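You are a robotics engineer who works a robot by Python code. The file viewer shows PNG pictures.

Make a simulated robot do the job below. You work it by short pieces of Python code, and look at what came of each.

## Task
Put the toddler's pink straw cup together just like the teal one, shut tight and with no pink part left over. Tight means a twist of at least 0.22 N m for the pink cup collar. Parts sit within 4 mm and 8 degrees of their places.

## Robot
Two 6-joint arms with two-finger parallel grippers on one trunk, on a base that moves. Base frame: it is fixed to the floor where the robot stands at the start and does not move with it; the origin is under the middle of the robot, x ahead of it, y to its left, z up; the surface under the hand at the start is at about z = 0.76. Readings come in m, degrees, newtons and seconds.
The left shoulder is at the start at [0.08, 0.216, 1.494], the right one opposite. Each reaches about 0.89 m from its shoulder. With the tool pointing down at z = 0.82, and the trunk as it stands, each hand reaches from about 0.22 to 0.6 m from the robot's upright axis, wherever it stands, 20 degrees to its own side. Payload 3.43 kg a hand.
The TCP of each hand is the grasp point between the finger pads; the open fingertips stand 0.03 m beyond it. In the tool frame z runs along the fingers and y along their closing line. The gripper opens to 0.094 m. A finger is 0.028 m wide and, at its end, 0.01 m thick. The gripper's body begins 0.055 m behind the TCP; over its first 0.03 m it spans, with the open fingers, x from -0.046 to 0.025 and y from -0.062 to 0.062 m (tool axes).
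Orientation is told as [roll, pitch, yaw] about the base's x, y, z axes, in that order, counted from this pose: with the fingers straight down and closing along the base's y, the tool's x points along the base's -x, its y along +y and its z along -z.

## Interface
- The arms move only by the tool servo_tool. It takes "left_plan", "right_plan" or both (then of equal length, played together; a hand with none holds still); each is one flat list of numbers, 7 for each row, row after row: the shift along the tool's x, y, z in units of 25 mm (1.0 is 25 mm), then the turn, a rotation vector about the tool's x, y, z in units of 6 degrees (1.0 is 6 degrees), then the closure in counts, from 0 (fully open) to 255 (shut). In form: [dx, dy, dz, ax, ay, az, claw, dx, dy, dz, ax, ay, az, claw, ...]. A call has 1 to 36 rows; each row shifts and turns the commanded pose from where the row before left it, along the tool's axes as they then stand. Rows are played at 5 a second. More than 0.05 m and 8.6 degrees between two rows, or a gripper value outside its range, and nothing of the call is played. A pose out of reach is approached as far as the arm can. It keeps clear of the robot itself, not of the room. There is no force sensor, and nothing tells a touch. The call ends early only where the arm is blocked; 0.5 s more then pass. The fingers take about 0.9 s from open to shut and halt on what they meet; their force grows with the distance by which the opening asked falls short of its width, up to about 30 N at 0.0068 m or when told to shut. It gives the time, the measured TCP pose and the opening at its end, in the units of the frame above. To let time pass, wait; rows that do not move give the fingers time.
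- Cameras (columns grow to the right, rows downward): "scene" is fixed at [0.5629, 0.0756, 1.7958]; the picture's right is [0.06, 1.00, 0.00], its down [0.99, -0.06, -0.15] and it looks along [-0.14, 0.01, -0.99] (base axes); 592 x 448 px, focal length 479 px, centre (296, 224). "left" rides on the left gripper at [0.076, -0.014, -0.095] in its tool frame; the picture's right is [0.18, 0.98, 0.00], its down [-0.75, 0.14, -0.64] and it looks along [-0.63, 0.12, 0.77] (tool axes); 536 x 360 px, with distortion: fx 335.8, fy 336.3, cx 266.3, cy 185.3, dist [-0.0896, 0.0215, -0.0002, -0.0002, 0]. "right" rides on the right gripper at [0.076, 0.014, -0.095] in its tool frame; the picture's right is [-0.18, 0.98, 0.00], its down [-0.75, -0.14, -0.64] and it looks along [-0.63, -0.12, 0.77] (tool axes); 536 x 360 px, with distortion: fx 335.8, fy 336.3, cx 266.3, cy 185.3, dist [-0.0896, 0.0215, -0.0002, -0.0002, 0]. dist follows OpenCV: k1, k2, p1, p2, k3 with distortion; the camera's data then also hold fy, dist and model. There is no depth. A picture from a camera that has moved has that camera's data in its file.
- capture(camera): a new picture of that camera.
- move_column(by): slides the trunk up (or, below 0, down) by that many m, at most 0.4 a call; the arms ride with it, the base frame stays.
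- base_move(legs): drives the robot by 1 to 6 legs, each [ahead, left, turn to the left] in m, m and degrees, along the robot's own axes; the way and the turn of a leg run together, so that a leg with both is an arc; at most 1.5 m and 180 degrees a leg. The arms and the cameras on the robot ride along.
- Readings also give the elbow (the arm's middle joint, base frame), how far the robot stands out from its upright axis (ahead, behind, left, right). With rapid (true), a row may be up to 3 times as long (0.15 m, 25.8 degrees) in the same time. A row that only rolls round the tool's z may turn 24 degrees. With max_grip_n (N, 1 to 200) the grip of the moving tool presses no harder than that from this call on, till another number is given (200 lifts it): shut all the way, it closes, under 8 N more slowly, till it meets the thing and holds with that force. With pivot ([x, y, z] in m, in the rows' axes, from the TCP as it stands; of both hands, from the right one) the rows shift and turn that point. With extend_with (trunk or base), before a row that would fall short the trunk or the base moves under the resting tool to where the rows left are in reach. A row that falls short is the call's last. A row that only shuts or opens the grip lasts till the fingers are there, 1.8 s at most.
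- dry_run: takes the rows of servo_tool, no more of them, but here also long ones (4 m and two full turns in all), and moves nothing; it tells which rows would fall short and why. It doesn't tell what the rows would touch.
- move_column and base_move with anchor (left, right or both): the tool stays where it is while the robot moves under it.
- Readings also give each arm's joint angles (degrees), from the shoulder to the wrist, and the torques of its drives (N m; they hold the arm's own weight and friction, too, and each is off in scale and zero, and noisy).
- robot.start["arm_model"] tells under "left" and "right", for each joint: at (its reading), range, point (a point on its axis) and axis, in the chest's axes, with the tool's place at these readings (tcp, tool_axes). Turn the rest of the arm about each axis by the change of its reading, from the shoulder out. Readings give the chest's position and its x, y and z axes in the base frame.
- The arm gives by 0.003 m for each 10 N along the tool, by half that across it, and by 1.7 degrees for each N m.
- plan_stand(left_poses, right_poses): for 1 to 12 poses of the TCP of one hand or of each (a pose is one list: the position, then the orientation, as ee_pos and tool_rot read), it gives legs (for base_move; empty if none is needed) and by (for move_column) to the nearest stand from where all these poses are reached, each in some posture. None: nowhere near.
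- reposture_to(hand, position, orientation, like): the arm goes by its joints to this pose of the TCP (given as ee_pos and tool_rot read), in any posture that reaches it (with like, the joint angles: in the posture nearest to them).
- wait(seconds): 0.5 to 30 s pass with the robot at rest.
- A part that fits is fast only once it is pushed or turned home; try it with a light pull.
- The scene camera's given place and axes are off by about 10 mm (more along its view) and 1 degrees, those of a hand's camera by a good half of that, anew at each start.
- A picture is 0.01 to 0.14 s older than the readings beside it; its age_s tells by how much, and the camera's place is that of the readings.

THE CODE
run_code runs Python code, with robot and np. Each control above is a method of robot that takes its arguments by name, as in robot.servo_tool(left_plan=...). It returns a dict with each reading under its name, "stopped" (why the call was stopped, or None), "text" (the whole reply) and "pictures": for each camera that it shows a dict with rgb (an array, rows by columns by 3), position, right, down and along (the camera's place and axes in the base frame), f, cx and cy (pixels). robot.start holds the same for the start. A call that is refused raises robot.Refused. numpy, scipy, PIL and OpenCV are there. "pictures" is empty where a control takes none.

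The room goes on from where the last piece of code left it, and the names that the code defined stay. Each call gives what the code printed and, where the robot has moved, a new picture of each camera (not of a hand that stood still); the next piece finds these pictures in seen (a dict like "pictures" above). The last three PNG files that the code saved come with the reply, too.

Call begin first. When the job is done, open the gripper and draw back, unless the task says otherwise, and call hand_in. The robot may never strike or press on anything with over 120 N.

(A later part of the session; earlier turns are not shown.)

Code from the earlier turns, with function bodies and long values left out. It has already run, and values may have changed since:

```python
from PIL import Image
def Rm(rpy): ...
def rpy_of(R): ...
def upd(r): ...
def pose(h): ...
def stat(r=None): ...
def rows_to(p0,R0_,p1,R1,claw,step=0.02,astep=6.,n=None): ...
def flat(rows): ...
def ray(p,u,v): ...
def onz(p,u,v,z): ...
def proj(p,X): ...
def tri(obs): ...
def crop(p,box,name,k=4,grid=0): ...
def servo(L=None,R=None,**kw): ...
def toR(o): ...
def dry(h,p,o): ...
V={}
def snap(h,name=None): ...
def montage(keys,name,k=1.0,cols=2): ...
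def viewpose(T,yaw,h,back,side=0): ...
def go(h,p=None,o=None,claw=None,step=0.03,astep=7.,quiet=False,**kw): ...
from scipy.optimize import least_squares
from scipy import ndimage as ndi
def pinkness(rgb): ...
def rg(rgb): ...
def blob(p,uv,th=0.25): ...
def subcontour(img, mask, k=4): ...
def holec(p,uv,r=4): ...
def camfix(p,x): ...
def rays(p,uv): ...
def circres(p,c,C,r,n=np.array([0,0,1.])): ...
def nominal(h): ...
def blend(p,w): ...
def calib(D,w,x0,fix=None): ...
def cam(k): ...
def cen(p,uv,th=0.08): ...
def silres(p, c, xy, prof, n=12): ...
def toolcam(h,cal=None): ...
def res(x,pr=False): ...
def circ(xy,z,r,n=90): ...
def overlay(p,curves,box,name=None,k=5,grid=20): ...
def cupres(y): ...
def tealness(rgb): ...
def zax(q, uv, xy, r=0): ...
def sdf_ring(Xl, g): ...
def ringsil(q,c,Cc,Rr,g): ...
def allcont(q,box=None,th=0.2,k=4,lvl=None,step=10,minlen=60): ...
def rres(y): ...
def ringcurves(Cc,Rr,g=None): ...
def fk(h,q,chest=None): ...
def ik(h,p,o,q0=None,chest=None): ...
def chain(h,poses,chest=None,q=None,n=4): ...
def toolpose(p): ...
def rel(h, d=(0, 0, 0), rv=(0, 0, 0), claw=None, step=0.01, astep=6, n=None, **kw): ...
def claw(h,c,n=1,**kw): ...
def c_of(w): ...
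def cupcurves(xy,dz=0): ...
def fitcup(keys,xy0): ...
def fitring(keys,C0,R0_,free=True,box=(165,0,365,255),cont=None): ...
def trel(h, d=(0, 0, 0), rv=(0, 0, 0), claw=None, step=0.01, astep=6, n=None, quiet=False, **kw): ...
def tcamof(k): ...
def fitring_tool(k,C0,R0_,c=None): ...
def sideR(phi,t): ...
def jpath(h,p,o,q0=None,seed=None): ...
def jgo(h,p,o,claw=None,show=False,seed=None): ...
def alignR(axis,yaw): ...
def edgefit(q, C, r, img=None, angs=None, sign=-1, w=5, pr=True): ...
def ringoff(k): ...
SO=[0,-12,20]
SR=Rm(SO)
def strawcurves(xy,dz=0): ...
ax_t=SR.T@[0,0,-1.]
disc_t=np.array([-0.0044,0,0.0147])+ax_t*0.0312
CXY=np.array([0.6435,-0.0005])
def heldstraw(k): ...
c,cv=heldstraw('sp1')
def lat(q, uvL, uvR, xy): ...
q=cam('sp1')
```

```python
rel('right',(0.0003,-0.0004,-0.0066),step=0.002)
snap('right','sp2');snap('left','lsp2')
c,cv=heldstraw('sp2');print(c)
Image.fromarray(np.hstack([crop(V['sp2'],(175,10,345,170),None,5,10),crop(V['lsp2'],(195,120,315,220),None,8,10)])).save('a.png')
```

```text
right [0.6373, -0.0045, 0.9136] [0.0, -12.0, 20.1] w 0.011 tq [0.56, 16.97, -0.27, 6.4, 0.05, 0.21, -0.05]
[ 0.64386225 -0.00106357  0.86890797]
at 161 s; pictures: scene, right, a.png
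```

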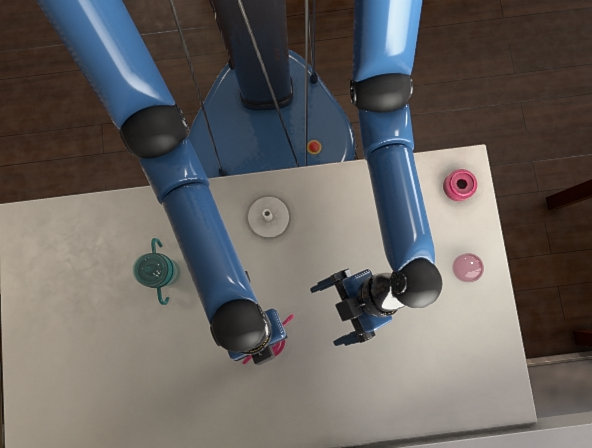

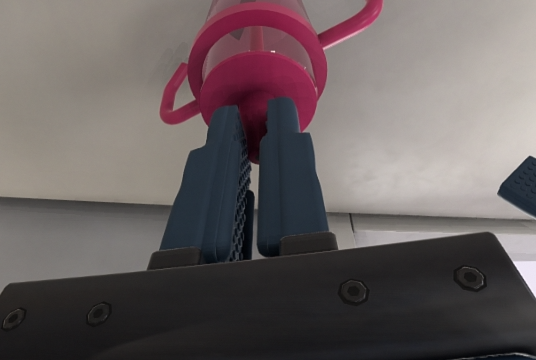

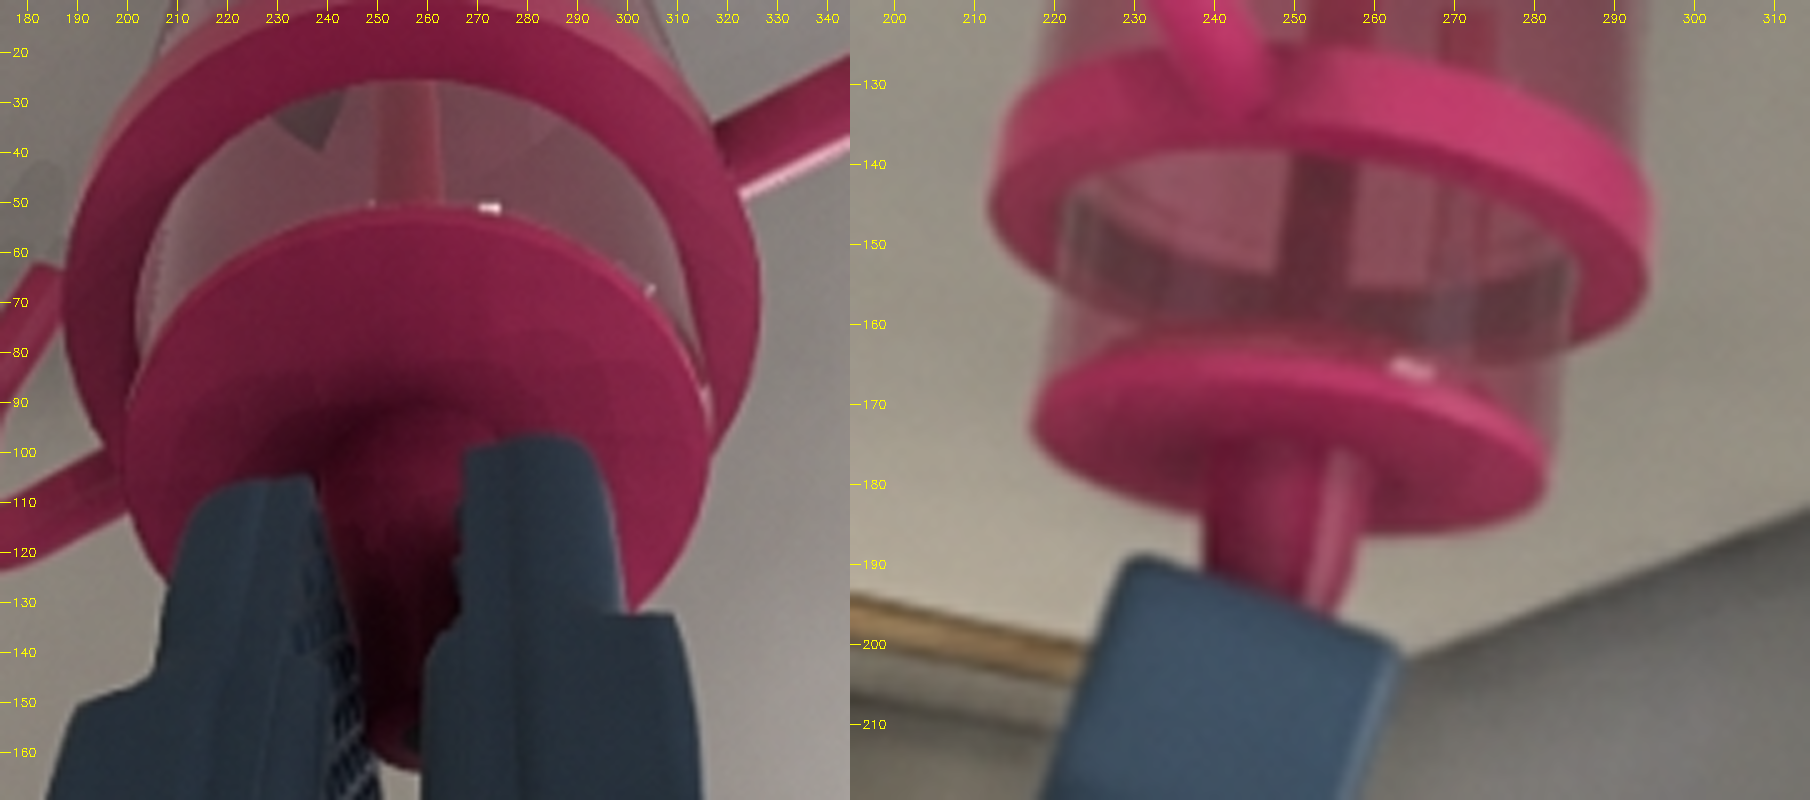

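```python
rel('right',(0,0,-0.0007))
claw('right',c_of(0.04))
rel('right',(-0.005,0,0.045),step=0.012);claw('right',0)
go('right',[0.575,-0.025,0.96],[0,-15,20]);snap('right','sp3');snap('left','lsp3')
Image.fromarray(np.hstack([crop(V['sp3'],(175,10,345,190),None,5,10),crop(V['lsp3'],(195,110,315,230),None,7.5,10)])).save('a.png')
```

```text
right [0.637, -0.0044, 0.9135] [0.0, -12.0, 20.1] w 0.011 tq [-0.56, 15.76, -0.17, 5.37, 0.07, 0.15, 0.1]
right claw 146 w 0.0401 [0.6379, -0.0035, 0.9108] [0.0, -12.0, 20.1]
right [0.6314, -0.0042, 0.9577] [0.0, -12.1, 20.1] w 0.0401 tq [0.14, 17.55, -0.31, 6.59, 0.15, 0.37, -0.05]
right claw 0 w 0.0937 [0.6314, -0.0042, 0.9573] [0.0, -12.0, 20.1]
right at [ 0.5747 -0.0245  0.96  ] [-0.1, -15.0, 20.3] err mm [-0.3  0.5  0. ] deg 0.29 w 0.0937
at 166 s; pictures: scene, right, a.png
```

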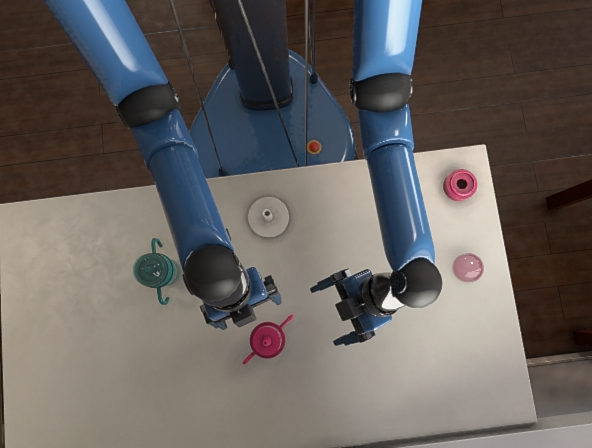

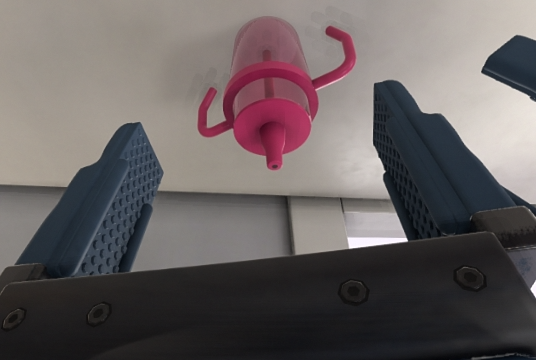

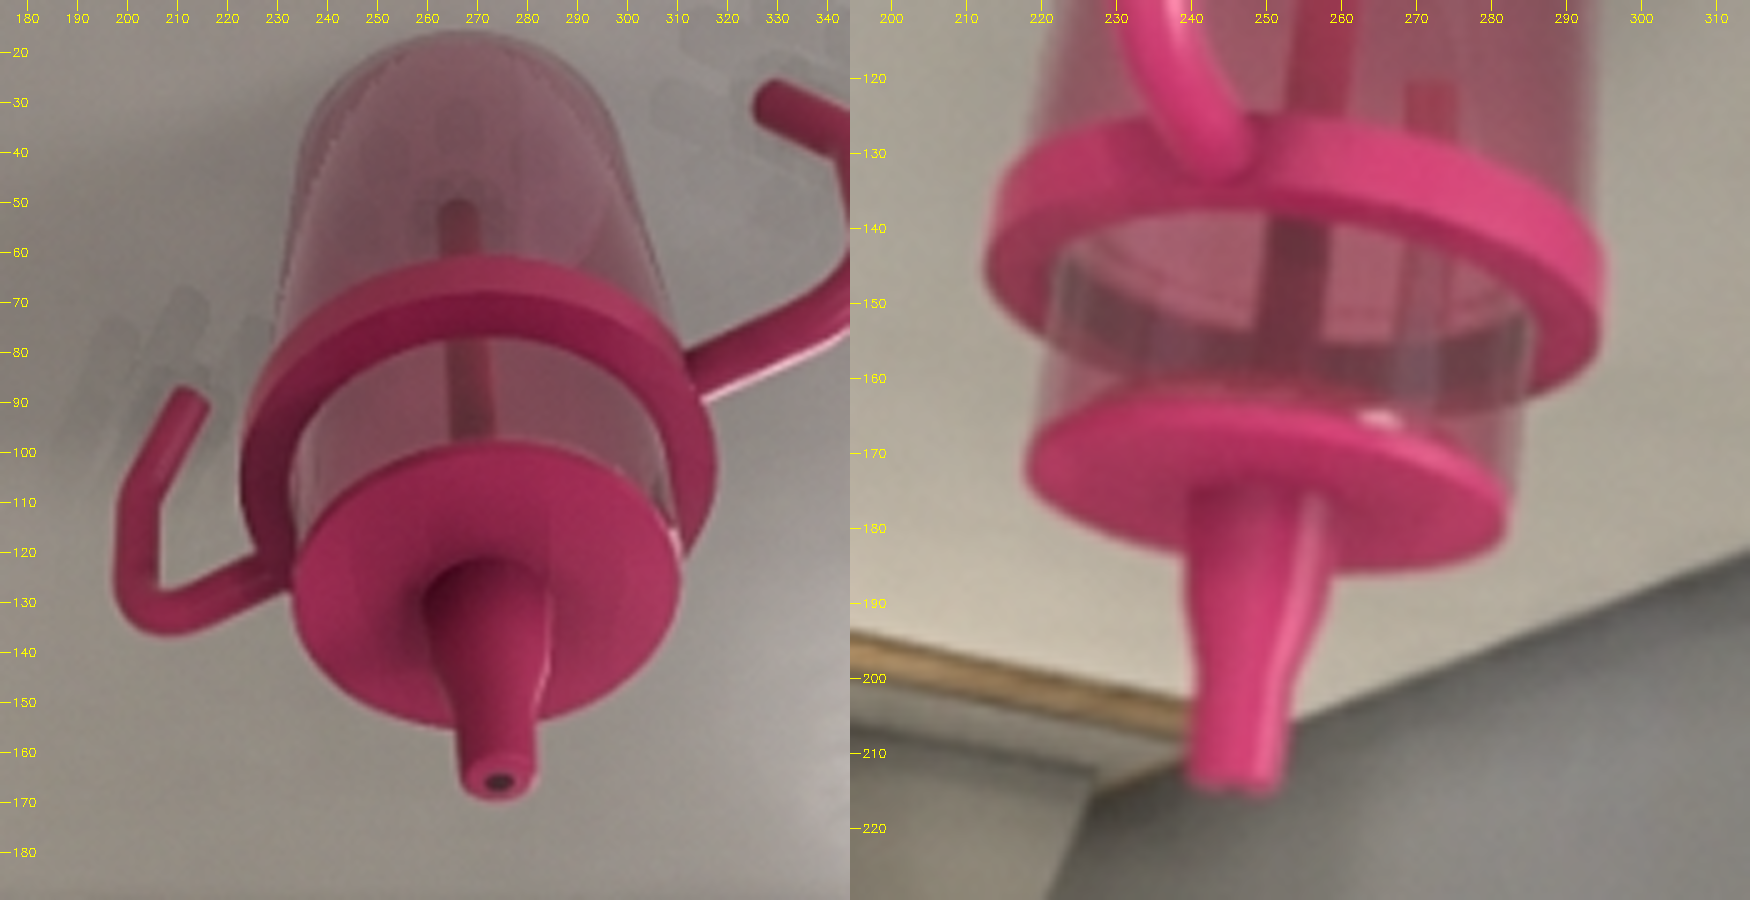

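```python
X,e=tri([(cam('sp3'),274.3,166),(cam('lsp3'),245.6,213.5)]);print('pink spout tip',X,e)
go('right',[0.515,-0.045,0.92],[0,-35,20])
go('left',[0.5,0.28,0.95],[0,-20,-20])
go('left',[0.36,0.37,0.87],[0,-10,95]);snap('left','co0')
go('left',[0.345,0.415,0.865],[0,0,40]);snap('left','co1')
montage(['co0','co1'],'a.png',1.6)
```

```text
pink spout tip [ 6.45498562e-01 -3.63365387e-04  8.98697129e-01] [0.0, 0.0]
right at [ 0.5143 -0.0456  0.921 ] [0.5, -34.9, 19.6] err mm [-0.7 -0.6  1. ] deg 0.44 w 0.0937
left at [0.4995 0.2792 0.9508] [0.2, -19.8, -20.0] err mm [-0.5 -0.8  0.8] deg 0.28 w 0.0936
left at [0.359  0.37   0.8687] [-0.2, -9.9, 94.9] err mm [-1.   0.  -1.3] deg 0.26 w 0.0936
left at [0.3455 0.416  0.8652] [0.0, -0.2, 40.2] err mm [0.5 1.  0.2] deg 0.28 w 0.0936
at 175 s; pictures: scene, right, left, a.png
```

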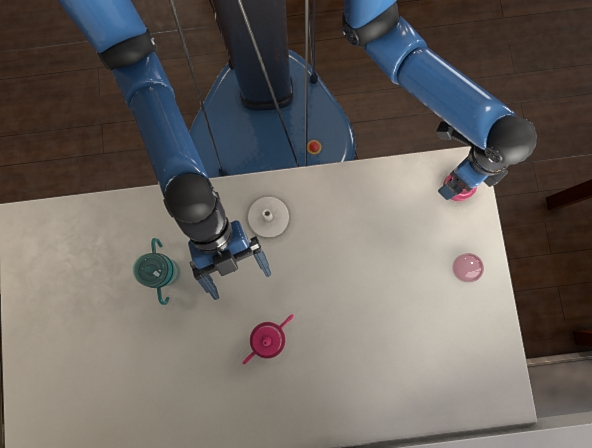

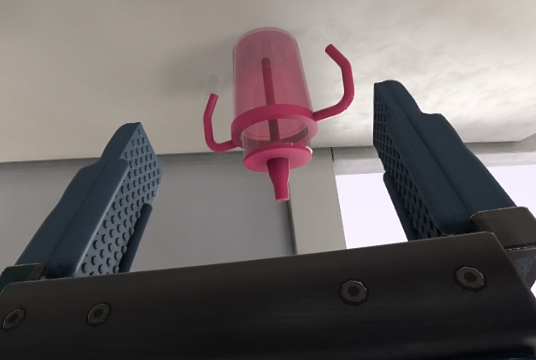

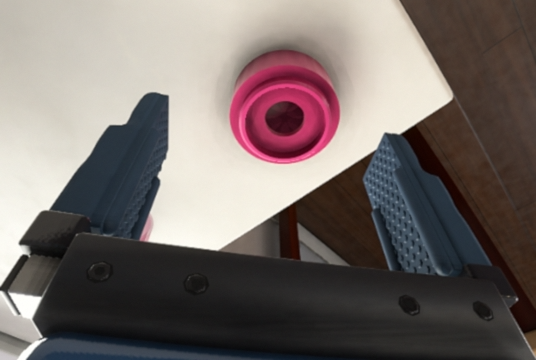

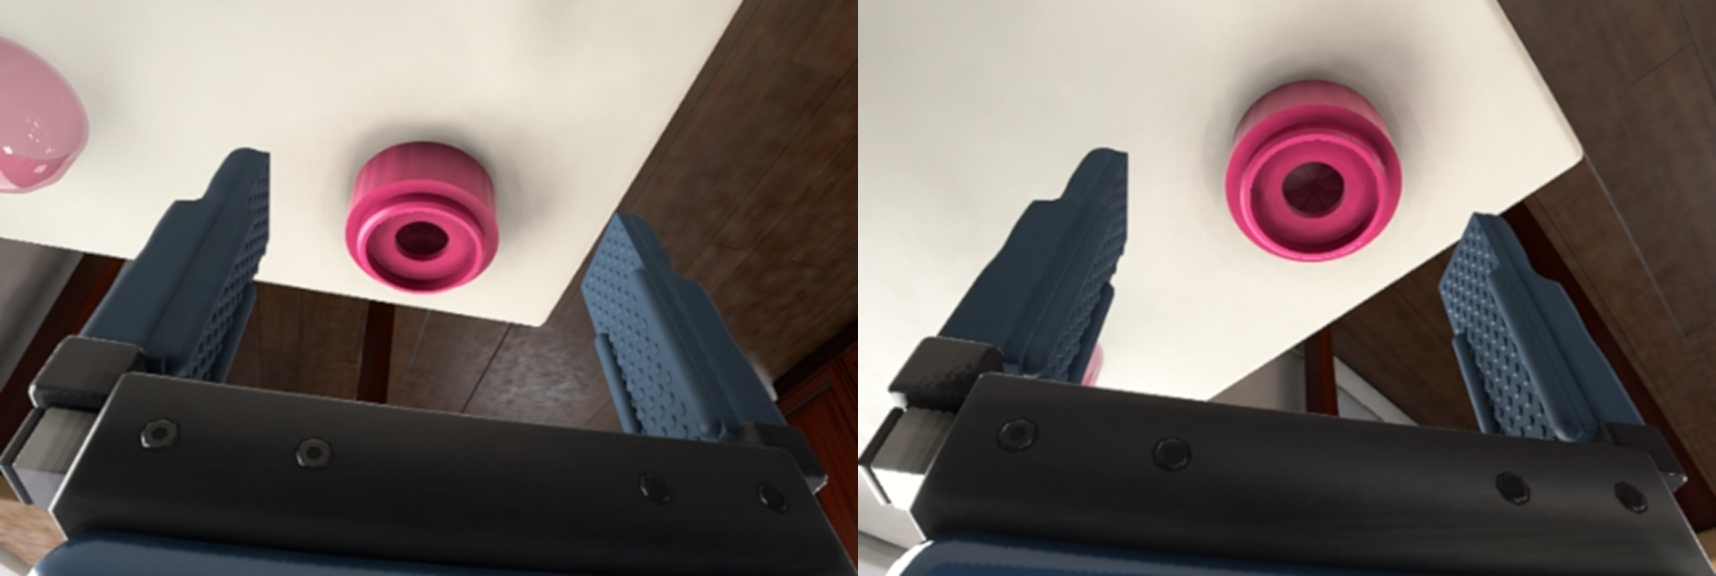

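```python
cc={}
for k,uv in(('co0',(263,110)),('co1',(285,70)),('l1',(268,90))):
    q=cam(k);m=blob(q,uv,0.15);cc[k]=subcontour(pinkness(q['rgb']),m)[::8]
def colsil(q,c,xy,z0,r,h,r2,h2): return np.minimum(silres(q,c,xy,[(z0,r),(z0+h,r)],16),silres(q,c,xy,[(z0+h,r2),(z0+h2,r2)],5))
f=least_squares(lambda y:np.concatenate([colsil(cam(k),c,y[:2],0.763,*y[2:]) for k,c in cc.items()]),[0.352,0.432,0.0325,0.028,0.026,0.036],loss='soft_l1',f_scale=0.5,x_scale=0.01)
y=f.x;print(y.round(4),np.median(np.abs(f.fun)));COL=y.copy()
def colcurves(xy,z0): return [circ(xy,z0,COL[2]),circ(xy,z0+COL[3],COL[2]),circ(xy,z0+COL[5],COL[4]),circ(xy,z0+COL[3],0.0115,40)]
Image.fromarray(np.hstack([overlay(cam(k),colcurves(y[:2],0.763),(205,40,350,190),None,4) for k in cc])).save('a.png')
```

```text
[0.3505 0.4326 0.0328 0.0248 0.0227 0.0314] 0.36130525265403923
at 175 s; pictures: a.png
```

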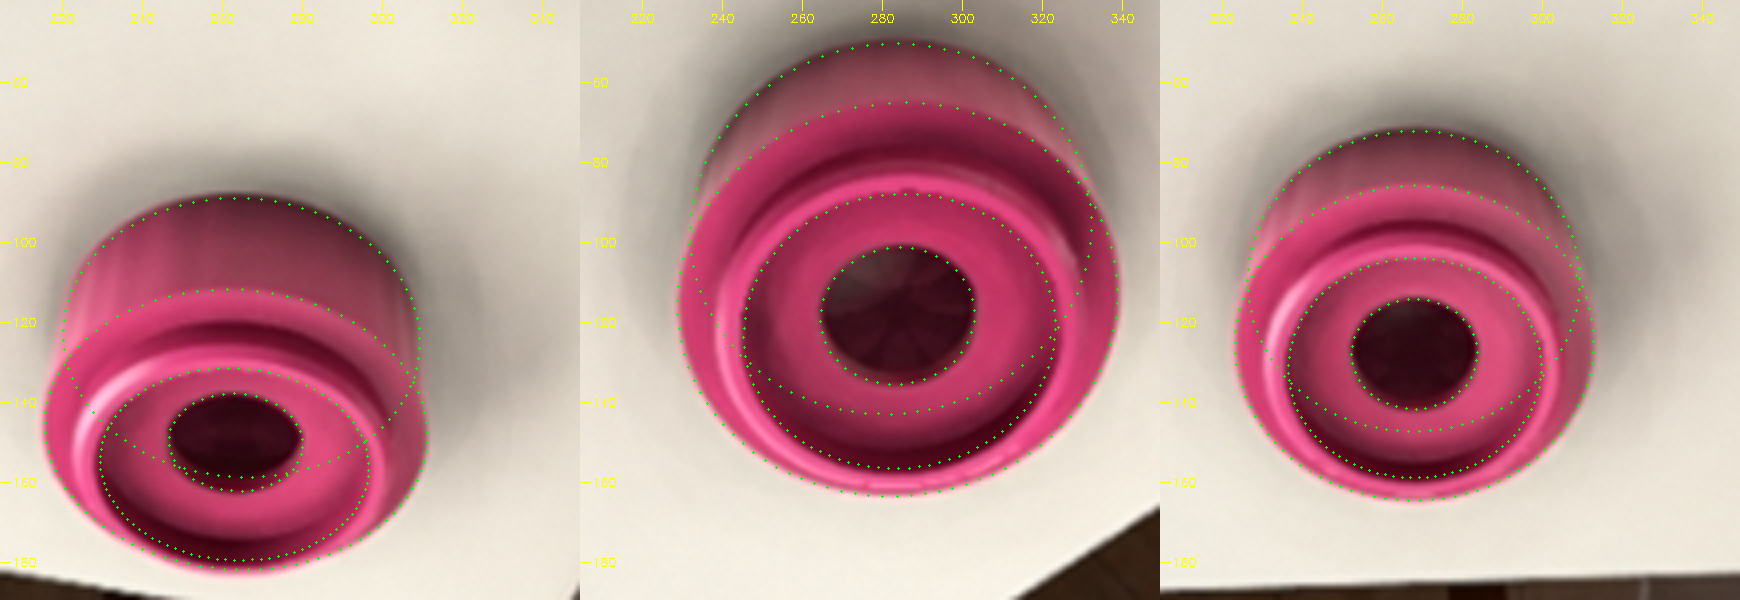

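```python
COL[4]=0.0255
go('left',[COL[0],COL[1],0.84],[0,0,40],step=0.015)
go('left',[COL[0],COL[1],0.799],[0,0,40],step=0.012);snap('left','co2')
claw('left',c_of(0.075));claw('left',255,max_grip_n=18);snap('left','co3')
rel('left',(0,0,0.05),step=0.012);snap('left','co4')
tp,tR=toolpose(V['co3']);Kt=tR.T@(np.r_[COL[:2],0.763]-tp);print(Kt)
def tcirc(c,r,z): return circ(c[:2],c[2]-z,r)
overlay(tcamof('co4'),[tcirc(Kt,COL[2],0),tcirc(Kt,COL[2],COL[3]),tcirc(Kt,0.0227,COL[5]),tcirc(Kt,0.0115,COL[3])],(150,40,380,260),'a.png',4)
```

```text
left at [0.3515 0.4318 0.8394] [0.0, 0.0, 39.7] err mm [ 1.  -0.8 -0.6] deg 0.3 w 0.0936
left at [0.3507 0.431  0.7998] [0.0, 0.1, 40.4] err mm [ 0.2 -1.6  0.8] deg 0.41 w 0.0936
left claw 52 w 0.0746 [0.351, 0.4311, 0.8] [0.1, 0.1, 40.4]
left claw 255 w 0.0652 [0.3504, 0.4305, 0.7997] [0.1, 0.2, 40.4]
left [0.3488, 0.4321, 0.8505] [0.1, 0.2, 40.4] w 0.0654 tq [-0.7, 6.75, 0.37, 8.92, -0.15, 0.03, 0.12]
[-0.00170364  0.0010395   0.03754761]
at 181 s; pictures: scene, left, a.png
```

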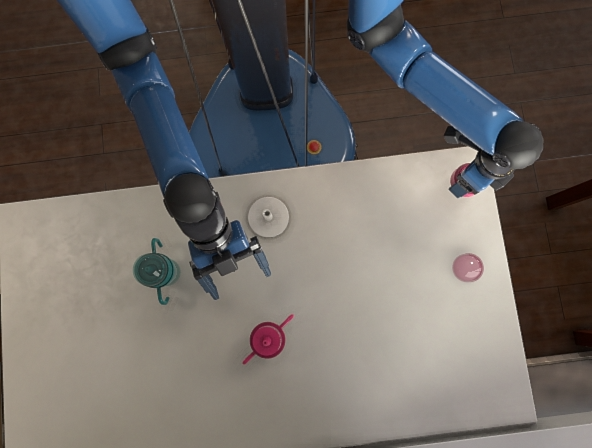

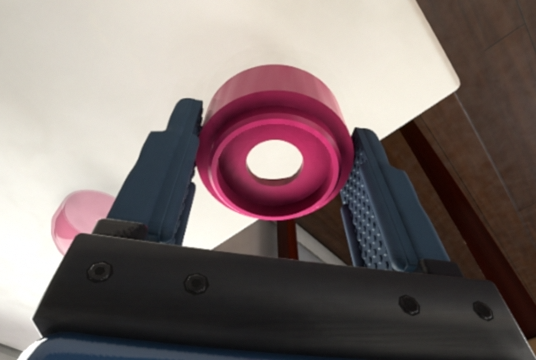

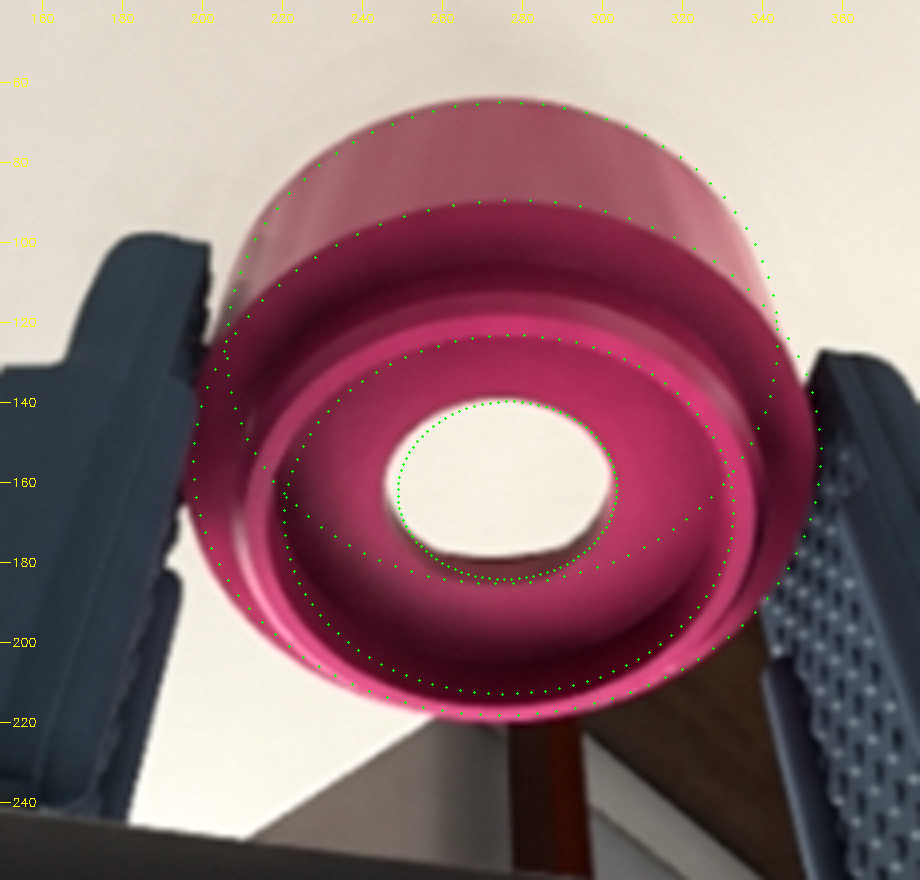

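```python
Kt=np.array([-0.0017,0.0003,0.037])
go('left',[0.42,0.36,0.93],[0,0,20],step=0.025)
go('left',[0.58,0.2,0.99],[0,0,-30],step=0.025)
upd(robot.move_column(by=-0.035))
CXY=np.array([0.6445,-0.0003])
RL=Rm([0,0,-70])
go('left',np.r_[CXY,0.915]-RL@Kt,RL,step=0.02)
go('right',[0.515,-0.045,0.90],[0,-35,20])
snap('left','cp0');snap('right','rcp0')
tp,tR=toolpose(V['cp0']);kb=tp+tR@Kt;print(kb)
cv=colcurves(kb[:2],kb[2])[:2]+cupcurves(CXY)+[circ(CXY,0.8987,0.005,20)]
Image.fromarray(np.hstack([overlay(cam(k),cv,(160,0,380,260),None,4) for k in('cp0','rcp0')])).save('a.png')
```

```text
left at [0.418  0.3646 0.9231] [0.0, -0.1, 21.0] err mm [-2.   4.6 -6.9] deg 1.0 w 0.0654
TEXT: ['left hand out of reach, approached as far as the arm can: row 6 (row 6: joint 5 at its end (1 is at the shoulder); short by 0.01 m and 2.0 degrees)', "left joints allow a turn about the tool's z of: [170.0, -170.0]"]
Traceback (most recent call last):
  File "code54", line 3, in <module>
    go('left',[0.42,0.36,0.93],[0,0,20],step=0.025)
    ~~^^^^^^^^^^^^^^^^^^^^^^^^^^^^^^^^^^^^^^^^^^^^^
  File "code9", line 16, in go
    raise RuntimeError('move fell short')
RuntimeError: move fell short
at 182 s; pictures: scene, left
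```

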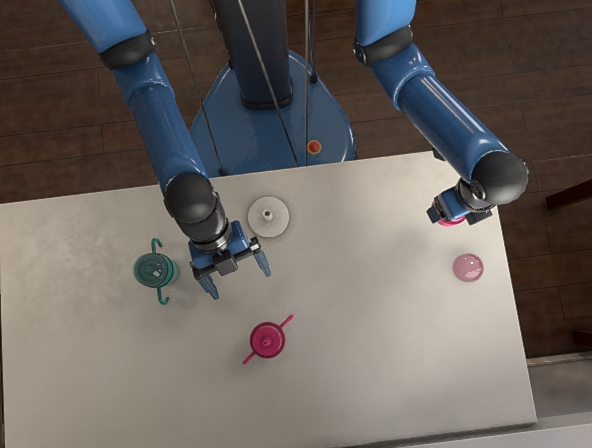

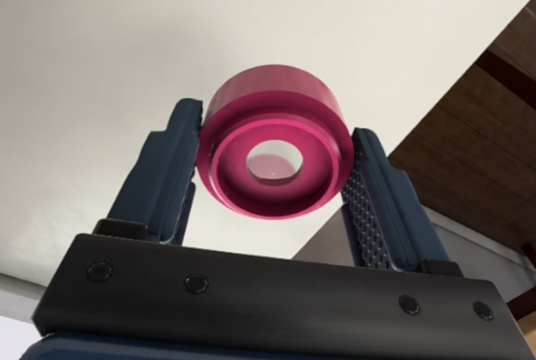

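```python
go('left',[0.54,0.27,0.93],[0,0,0],step=0.025)
go('left',[0.61,0.17,0.98],[0,0,-30],step=0.025)
upd(robot.move_column(by=-0.035))
CXY=np.array([0.6445,-0.0003])
RL=Rm([0,0,-70])
go('left',np.r_[CXY,0.915]-RL@Kt,RL,step=0.02)
go('right',[0.515,-0.045,0.90],[0,-35,20])
snap('left','cp0');snap('right','rcp0')
tp,tR=toolpose(V['cp0']);kb=tp+tR@Kt;print(kb)
cv=colcurves(kb[:2],kb[2])[:2]+cupcurves(CXY)+[circ(CXY,0.8987,0.005,20)]
Image.fromarray(np.hstack([overlay(cam(k),cv,(160,0,380,260),None,4) for k in('cp0','rcp0')])).save('a.png')
```

```text
left at [0.5393 0.2695 0.9296] [0.1, -0.3, 0.0] err mm [-0.7 -0.5 -0.4] deg 0.32 w 0.0654
left at [0.609  0.1714 0.9805] [0.0, 0.2, -29.6] err mm [-1.   1.4  0.5] deg 0.45 w 0.0654
left at [0.6445 0.0013 0.9523] [0.1, -0.3, -69.7] err mm [0.9 0.1 0.3] deg 0.44 w 0.0654
right at [ 0.5143 -0.0462  0.9005] [0.1, -35.3, 19.8] err mm [-0.7 -1.2  0.5] deg 0.34 w 0.0937
[ 6.45896827e-01 -6.14462819e-04  9.15835209e-01]
at 190 s; pictures: scene, right, left, a.png
```

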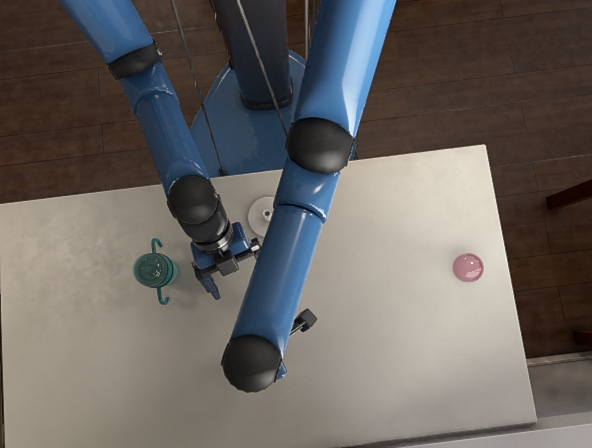

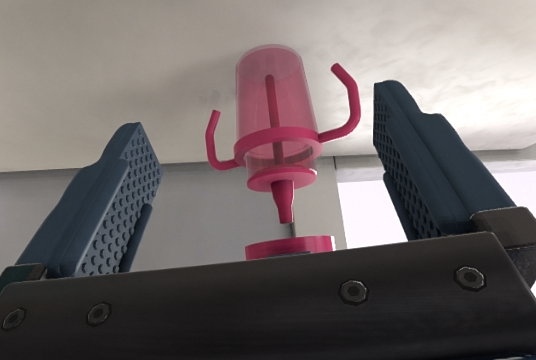

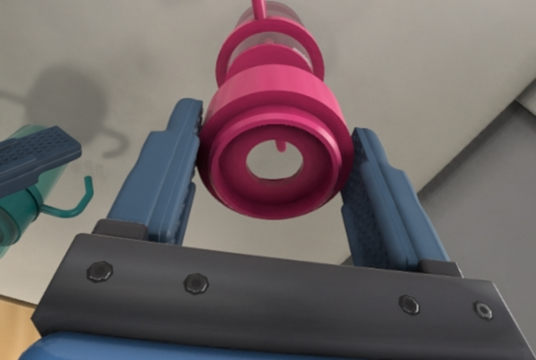

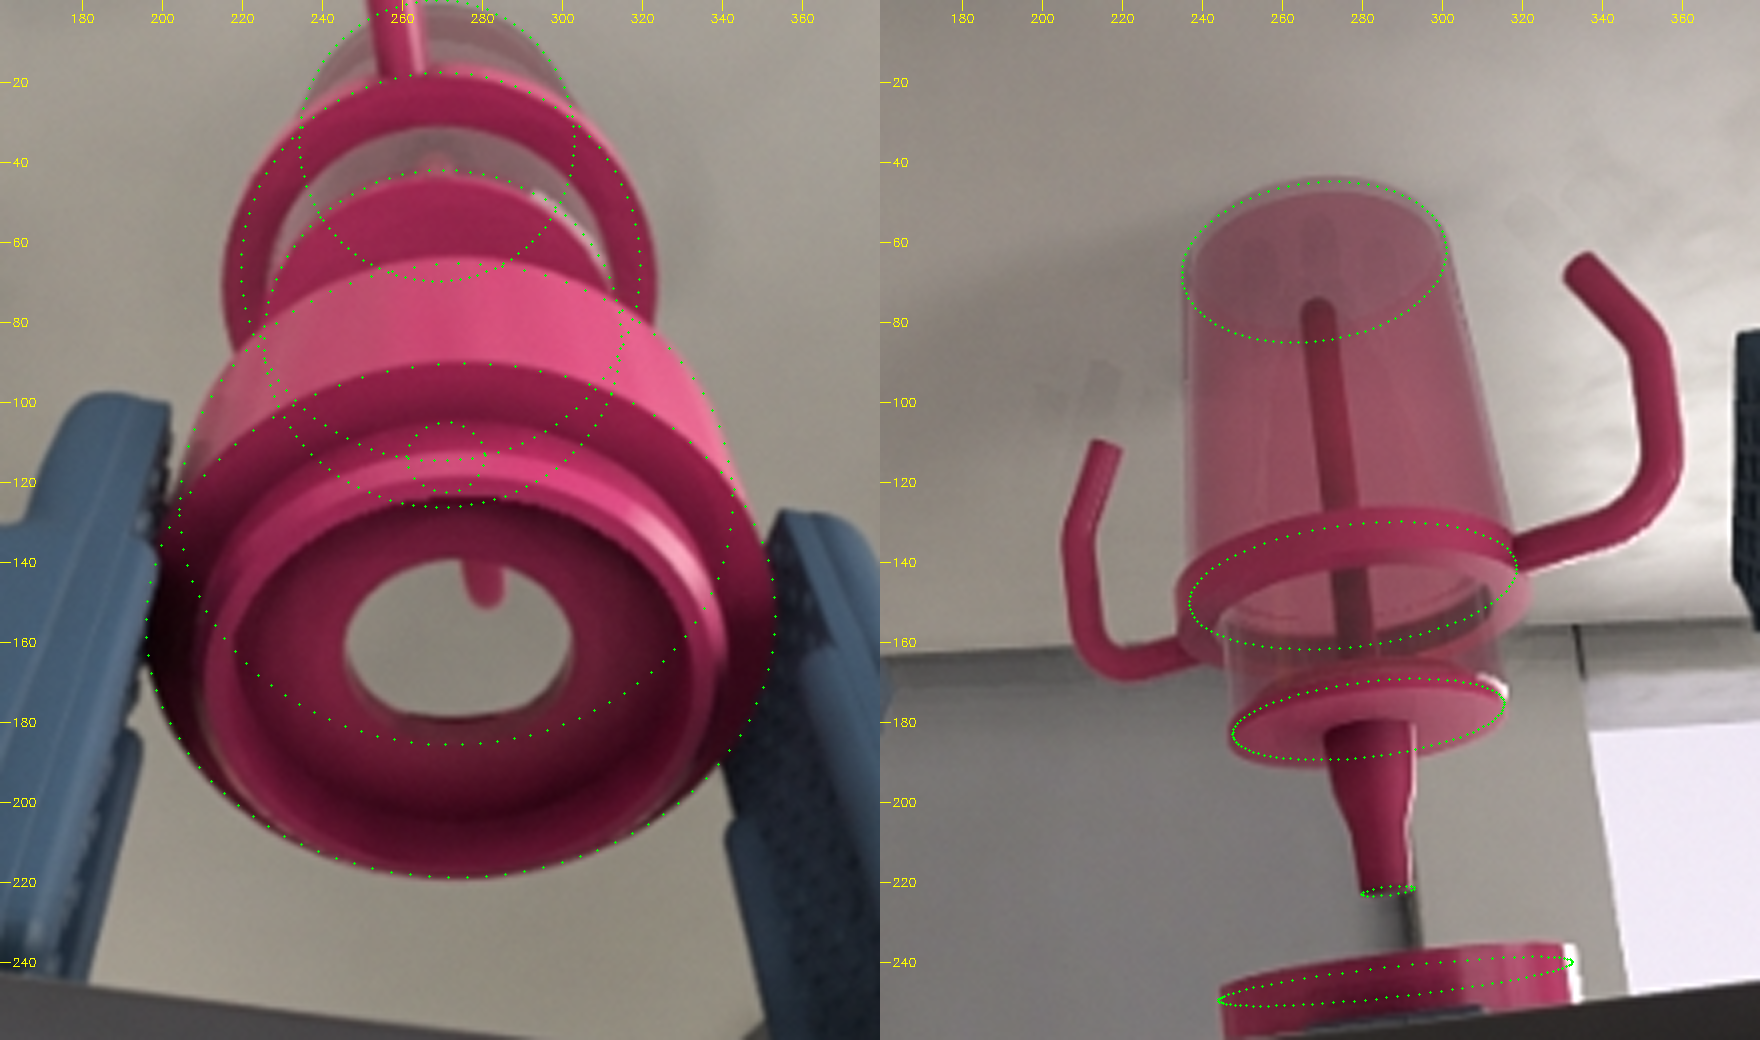

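```python
rel('left',(-0.0008,0,0.873-0.9155),step=0.01)
snap('left','cp1');snap('right','rcp1')
tp,tR=toolpose(V['cp1']);kb=tp+tR@Kt;print(kb)
Image.fromarray(np.hstack([crop(V['cp1'],(190,0,360,180),None,5,10),crop(V['rcp1'],(220,115,350,244),None,7,10)[:900]])).save('a.png')
```

```text
left [0.6436, 0.0008, 0.9098] [0.1, -0.2, -69.6] w 0.0654 tq [-0.13, 15.63, 0.37, 9.51, -0.15, 0.01, 0.06]
[ 6.45119946e-01 -2.91858189e-04  8.72540973e-01]
at 192 s; pictures: scene, left, a.png
```

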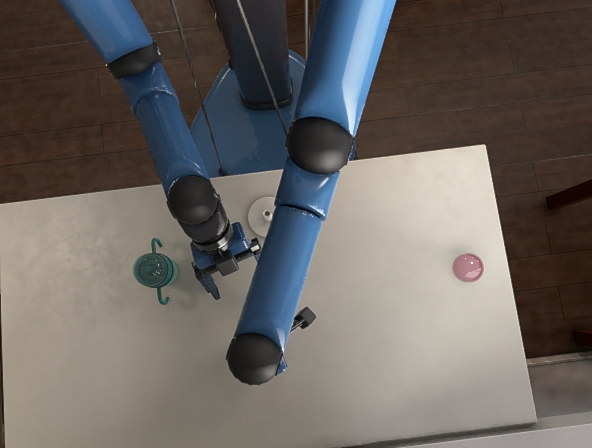

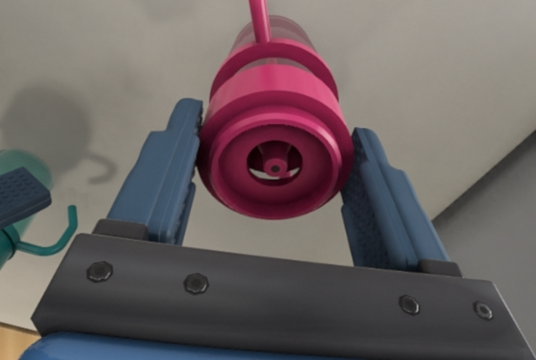

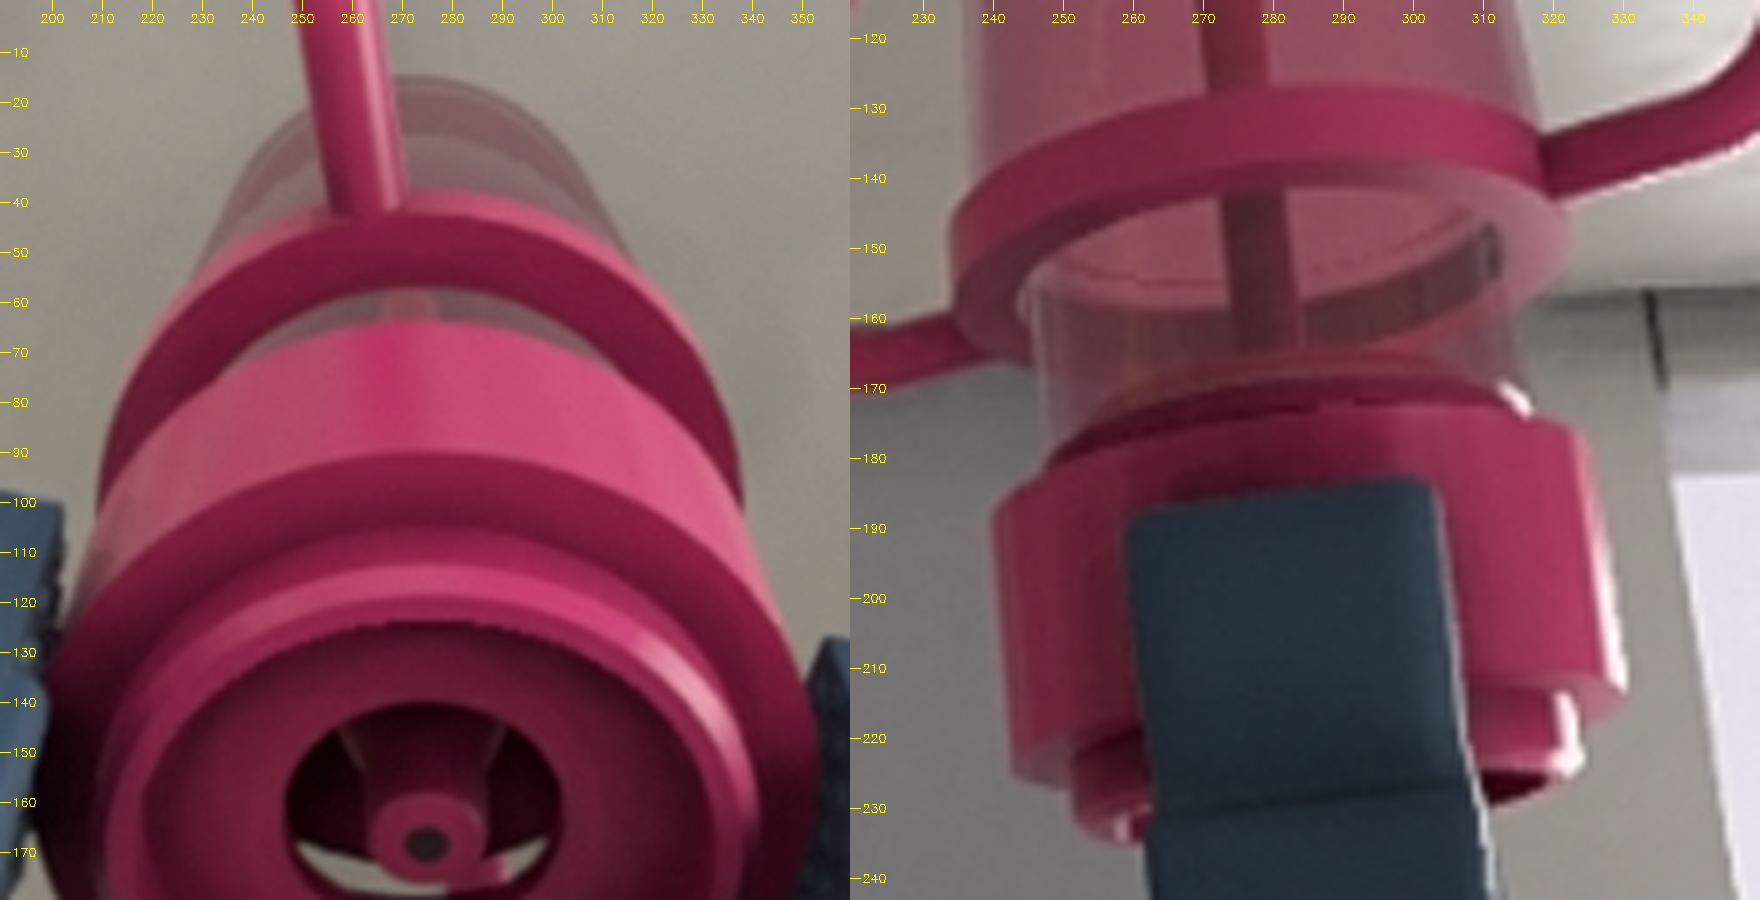

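```python
q=cam('rcp1');print('R neck',lat(q,(245.8,160),(314,158),CXY),'collar',lat(q,(240,190),(325.5,181),CXY),lat(q,(242.6,222),(330.8,213),CXY))
q=cam('cp1');print('L tip',lat(q,(262.8,167),(286.8,167),CXY),'hole',lat(q,(246.3,160),(302.2,161),CXY), 'tip',onz(q,274.6,168.4,0.8987))
q=cam('rcp1');print(zax(q,(239.8,188.5),CXY),zax(q,(325,177.5),CXY),zax(q,(242.7,225),CXY),zax(q,(330.8,215),CXY))
```

```text
R neck (np.float64(0.46), np.float64(26.72), array([-0.28,  0.96])) collar (np.float64(0.26), np.float64(32.96), array([-0.28,  0.96])) (np.float64(0.41), np.float64(33.15), array([-0.28,  0.96]))
L tip (np.float64(0.5), np.float64(4.94), array([0.83, 0.55])) hole (np.float64(0.29), np.float64(11.71), array([0.83, 0.55])) tip [ 0.64573292 -0.00141129  0.8987    ]
(np.float64(0.8688), np.float64(0.0328)) (np.float64(0.8681), np.float64(0.0332)) (np.float64(0.897), np.float64(0.0329)) (np.float64(0.897), np.float64(0.0333))
at 192 s; pictures: none, as the robot has not moved
```

```python
def fing_edge(k):
    im=V[k]['rgb'].astype(float);a=(im[...,0]-im[...,2])[:,272:290].mean(1)
    g=ndi.gaussian_filter1d(a,1,order=1);i=130+np.argmin(g[130:200]);w=-g[i-2:i+3];return round(float((w*np.arange(i-2,i+3)).sum()/w.sum()),2)
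print(fing_edge('rcp1'))
zc=0
for i,dz in enumerate([0.006,0.004,0.002,0.002,0.002]):
    r=rel('left',(0,0,-dz),step=0.002);zc+=dz;snap('right',f'rcq{i}');snap('left',f'cq{i}');print(zc,fing_edge(f'rcq{i}'))
    if r['left_joint torques'][1]<13.3: break
Image.fromarray(np.hstack([crop(V[f'cq{i}'],(190,0,360,180),None,5,10),crop(V[f'rcq{i}'],(220,115,350,244),None,7,10)[:900]])).save('a.png')
```

```text
184.79
left [0.6434, 0.0012, 0.9039] [0.1, -0.3, -69.6] w 0.0654 tq [-1.0, 15.8, 0.38, 9.54, -0.25, -0.11, 0.12]
0.006 176.94
left [0.644, 0.0012, 0.8983] [0.1, -0.3, -69.6] w 0.0654 tq [-0.35, 16.11, 0.37, 9.15, -0.18, 0.04, 0.09]
0.01 169.1
left [0.6433, 0.0013, 0.8973] [0.1, -0.2, -69.6] w 0.0654 tq [-0.69, 16.45, 0.29, 9.29, -0.17, 0.02, 0.1]
0.012 166.1
left [0.6443, 0.0021, 0.8952] [0.1, -0.3, -69.6] w 0.0654 tq [-0.58, 16.02, 0.35, 9.66, -0.2, 0.0, 0.1]
0.014 163.94
left [0.6441, 0.0011, 0.8922] [0.1, -0.3, -69.6] w 0.0654 tq [-0.51, 16.21, 0.47, 9.89, -0.18, -0.05, 0.08]
0.016 159.85
at 196 s; pictures: scene, left, a.png
```

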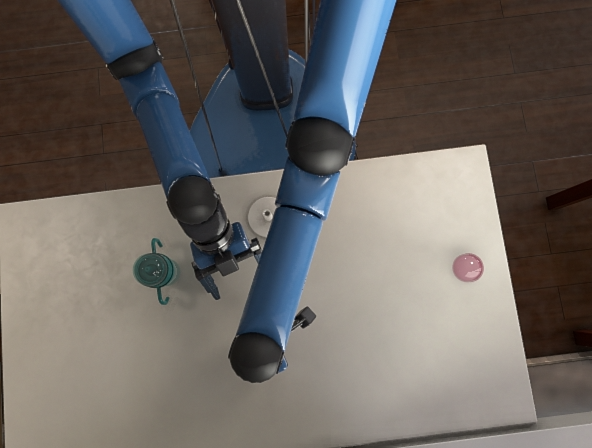

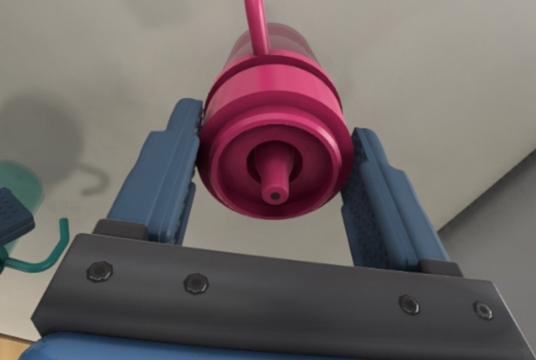

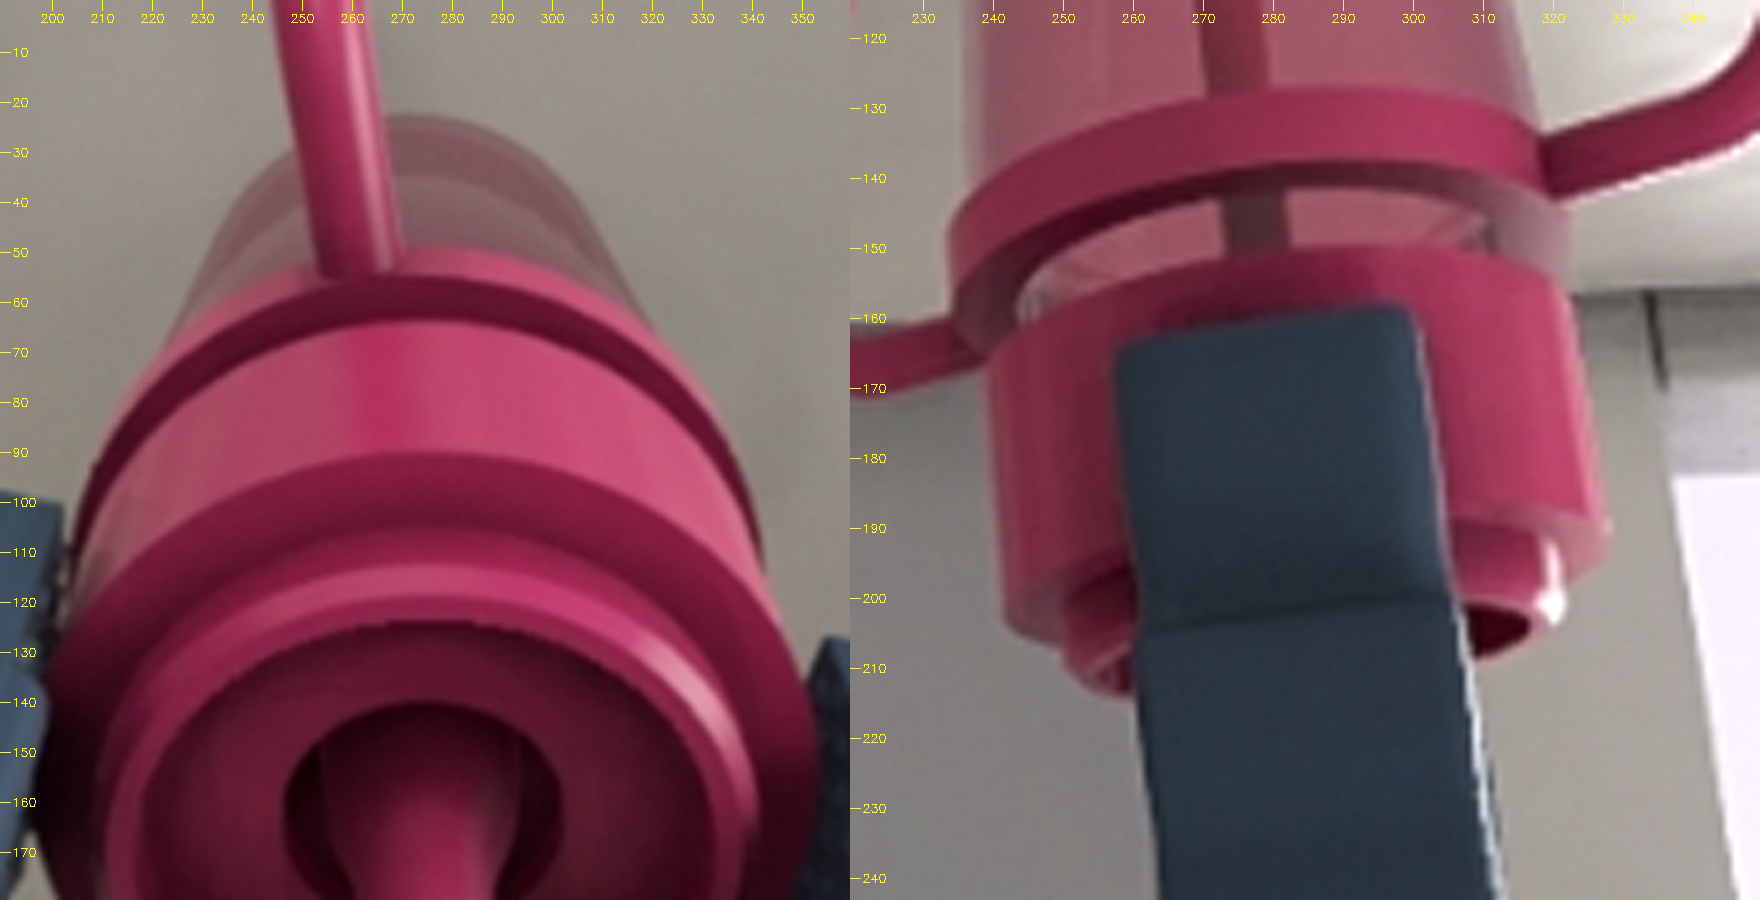

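```python
for i in range(5,10):
    r=rel('left',(0,0,-0.0015),step=0.002);zc+=0.0015;snap('right',f'rcq{i}');snap('left',f'cq{i}');print(round(zc,4),fing_edge(f'rcq{i}'))
    if r['left_joint torques'][1]<14.3: break
Image.fromarray(np.hstack([crop(V[f'cq{i}'],(190,0,360,180),None,5,10),crop(V[f'rcq{i}'],(220,115,350,244),None,7,10)[:900]])).save('a.png')
```

```text
left [0.6418, 0.0005, 0.8932] [0.1, -0.2, -69.6] w 0.0654 tq [-0.88, 16.01, 0.24, 9.15, -0.25, -0.04, 0.11]
0.0175 159.01
left [0.642, 0.0013, 0.8924] [0.3, -0.2, -69.7] w 0.0654 tq [-0.67, 14.5, 0.22, 8.06, 0.15, -0.25, 0.08]
0.019 158.77
left [0.6432, 0.0006, 0.8916] [0.0, 0.0, -69.7] w 0.0654 tq [-1.44, 13.64, 0.39, 7.4, -0.04, -0.25, 0.13]
0.0205 158.95
at 198 s; pictures: scene, a.png
```

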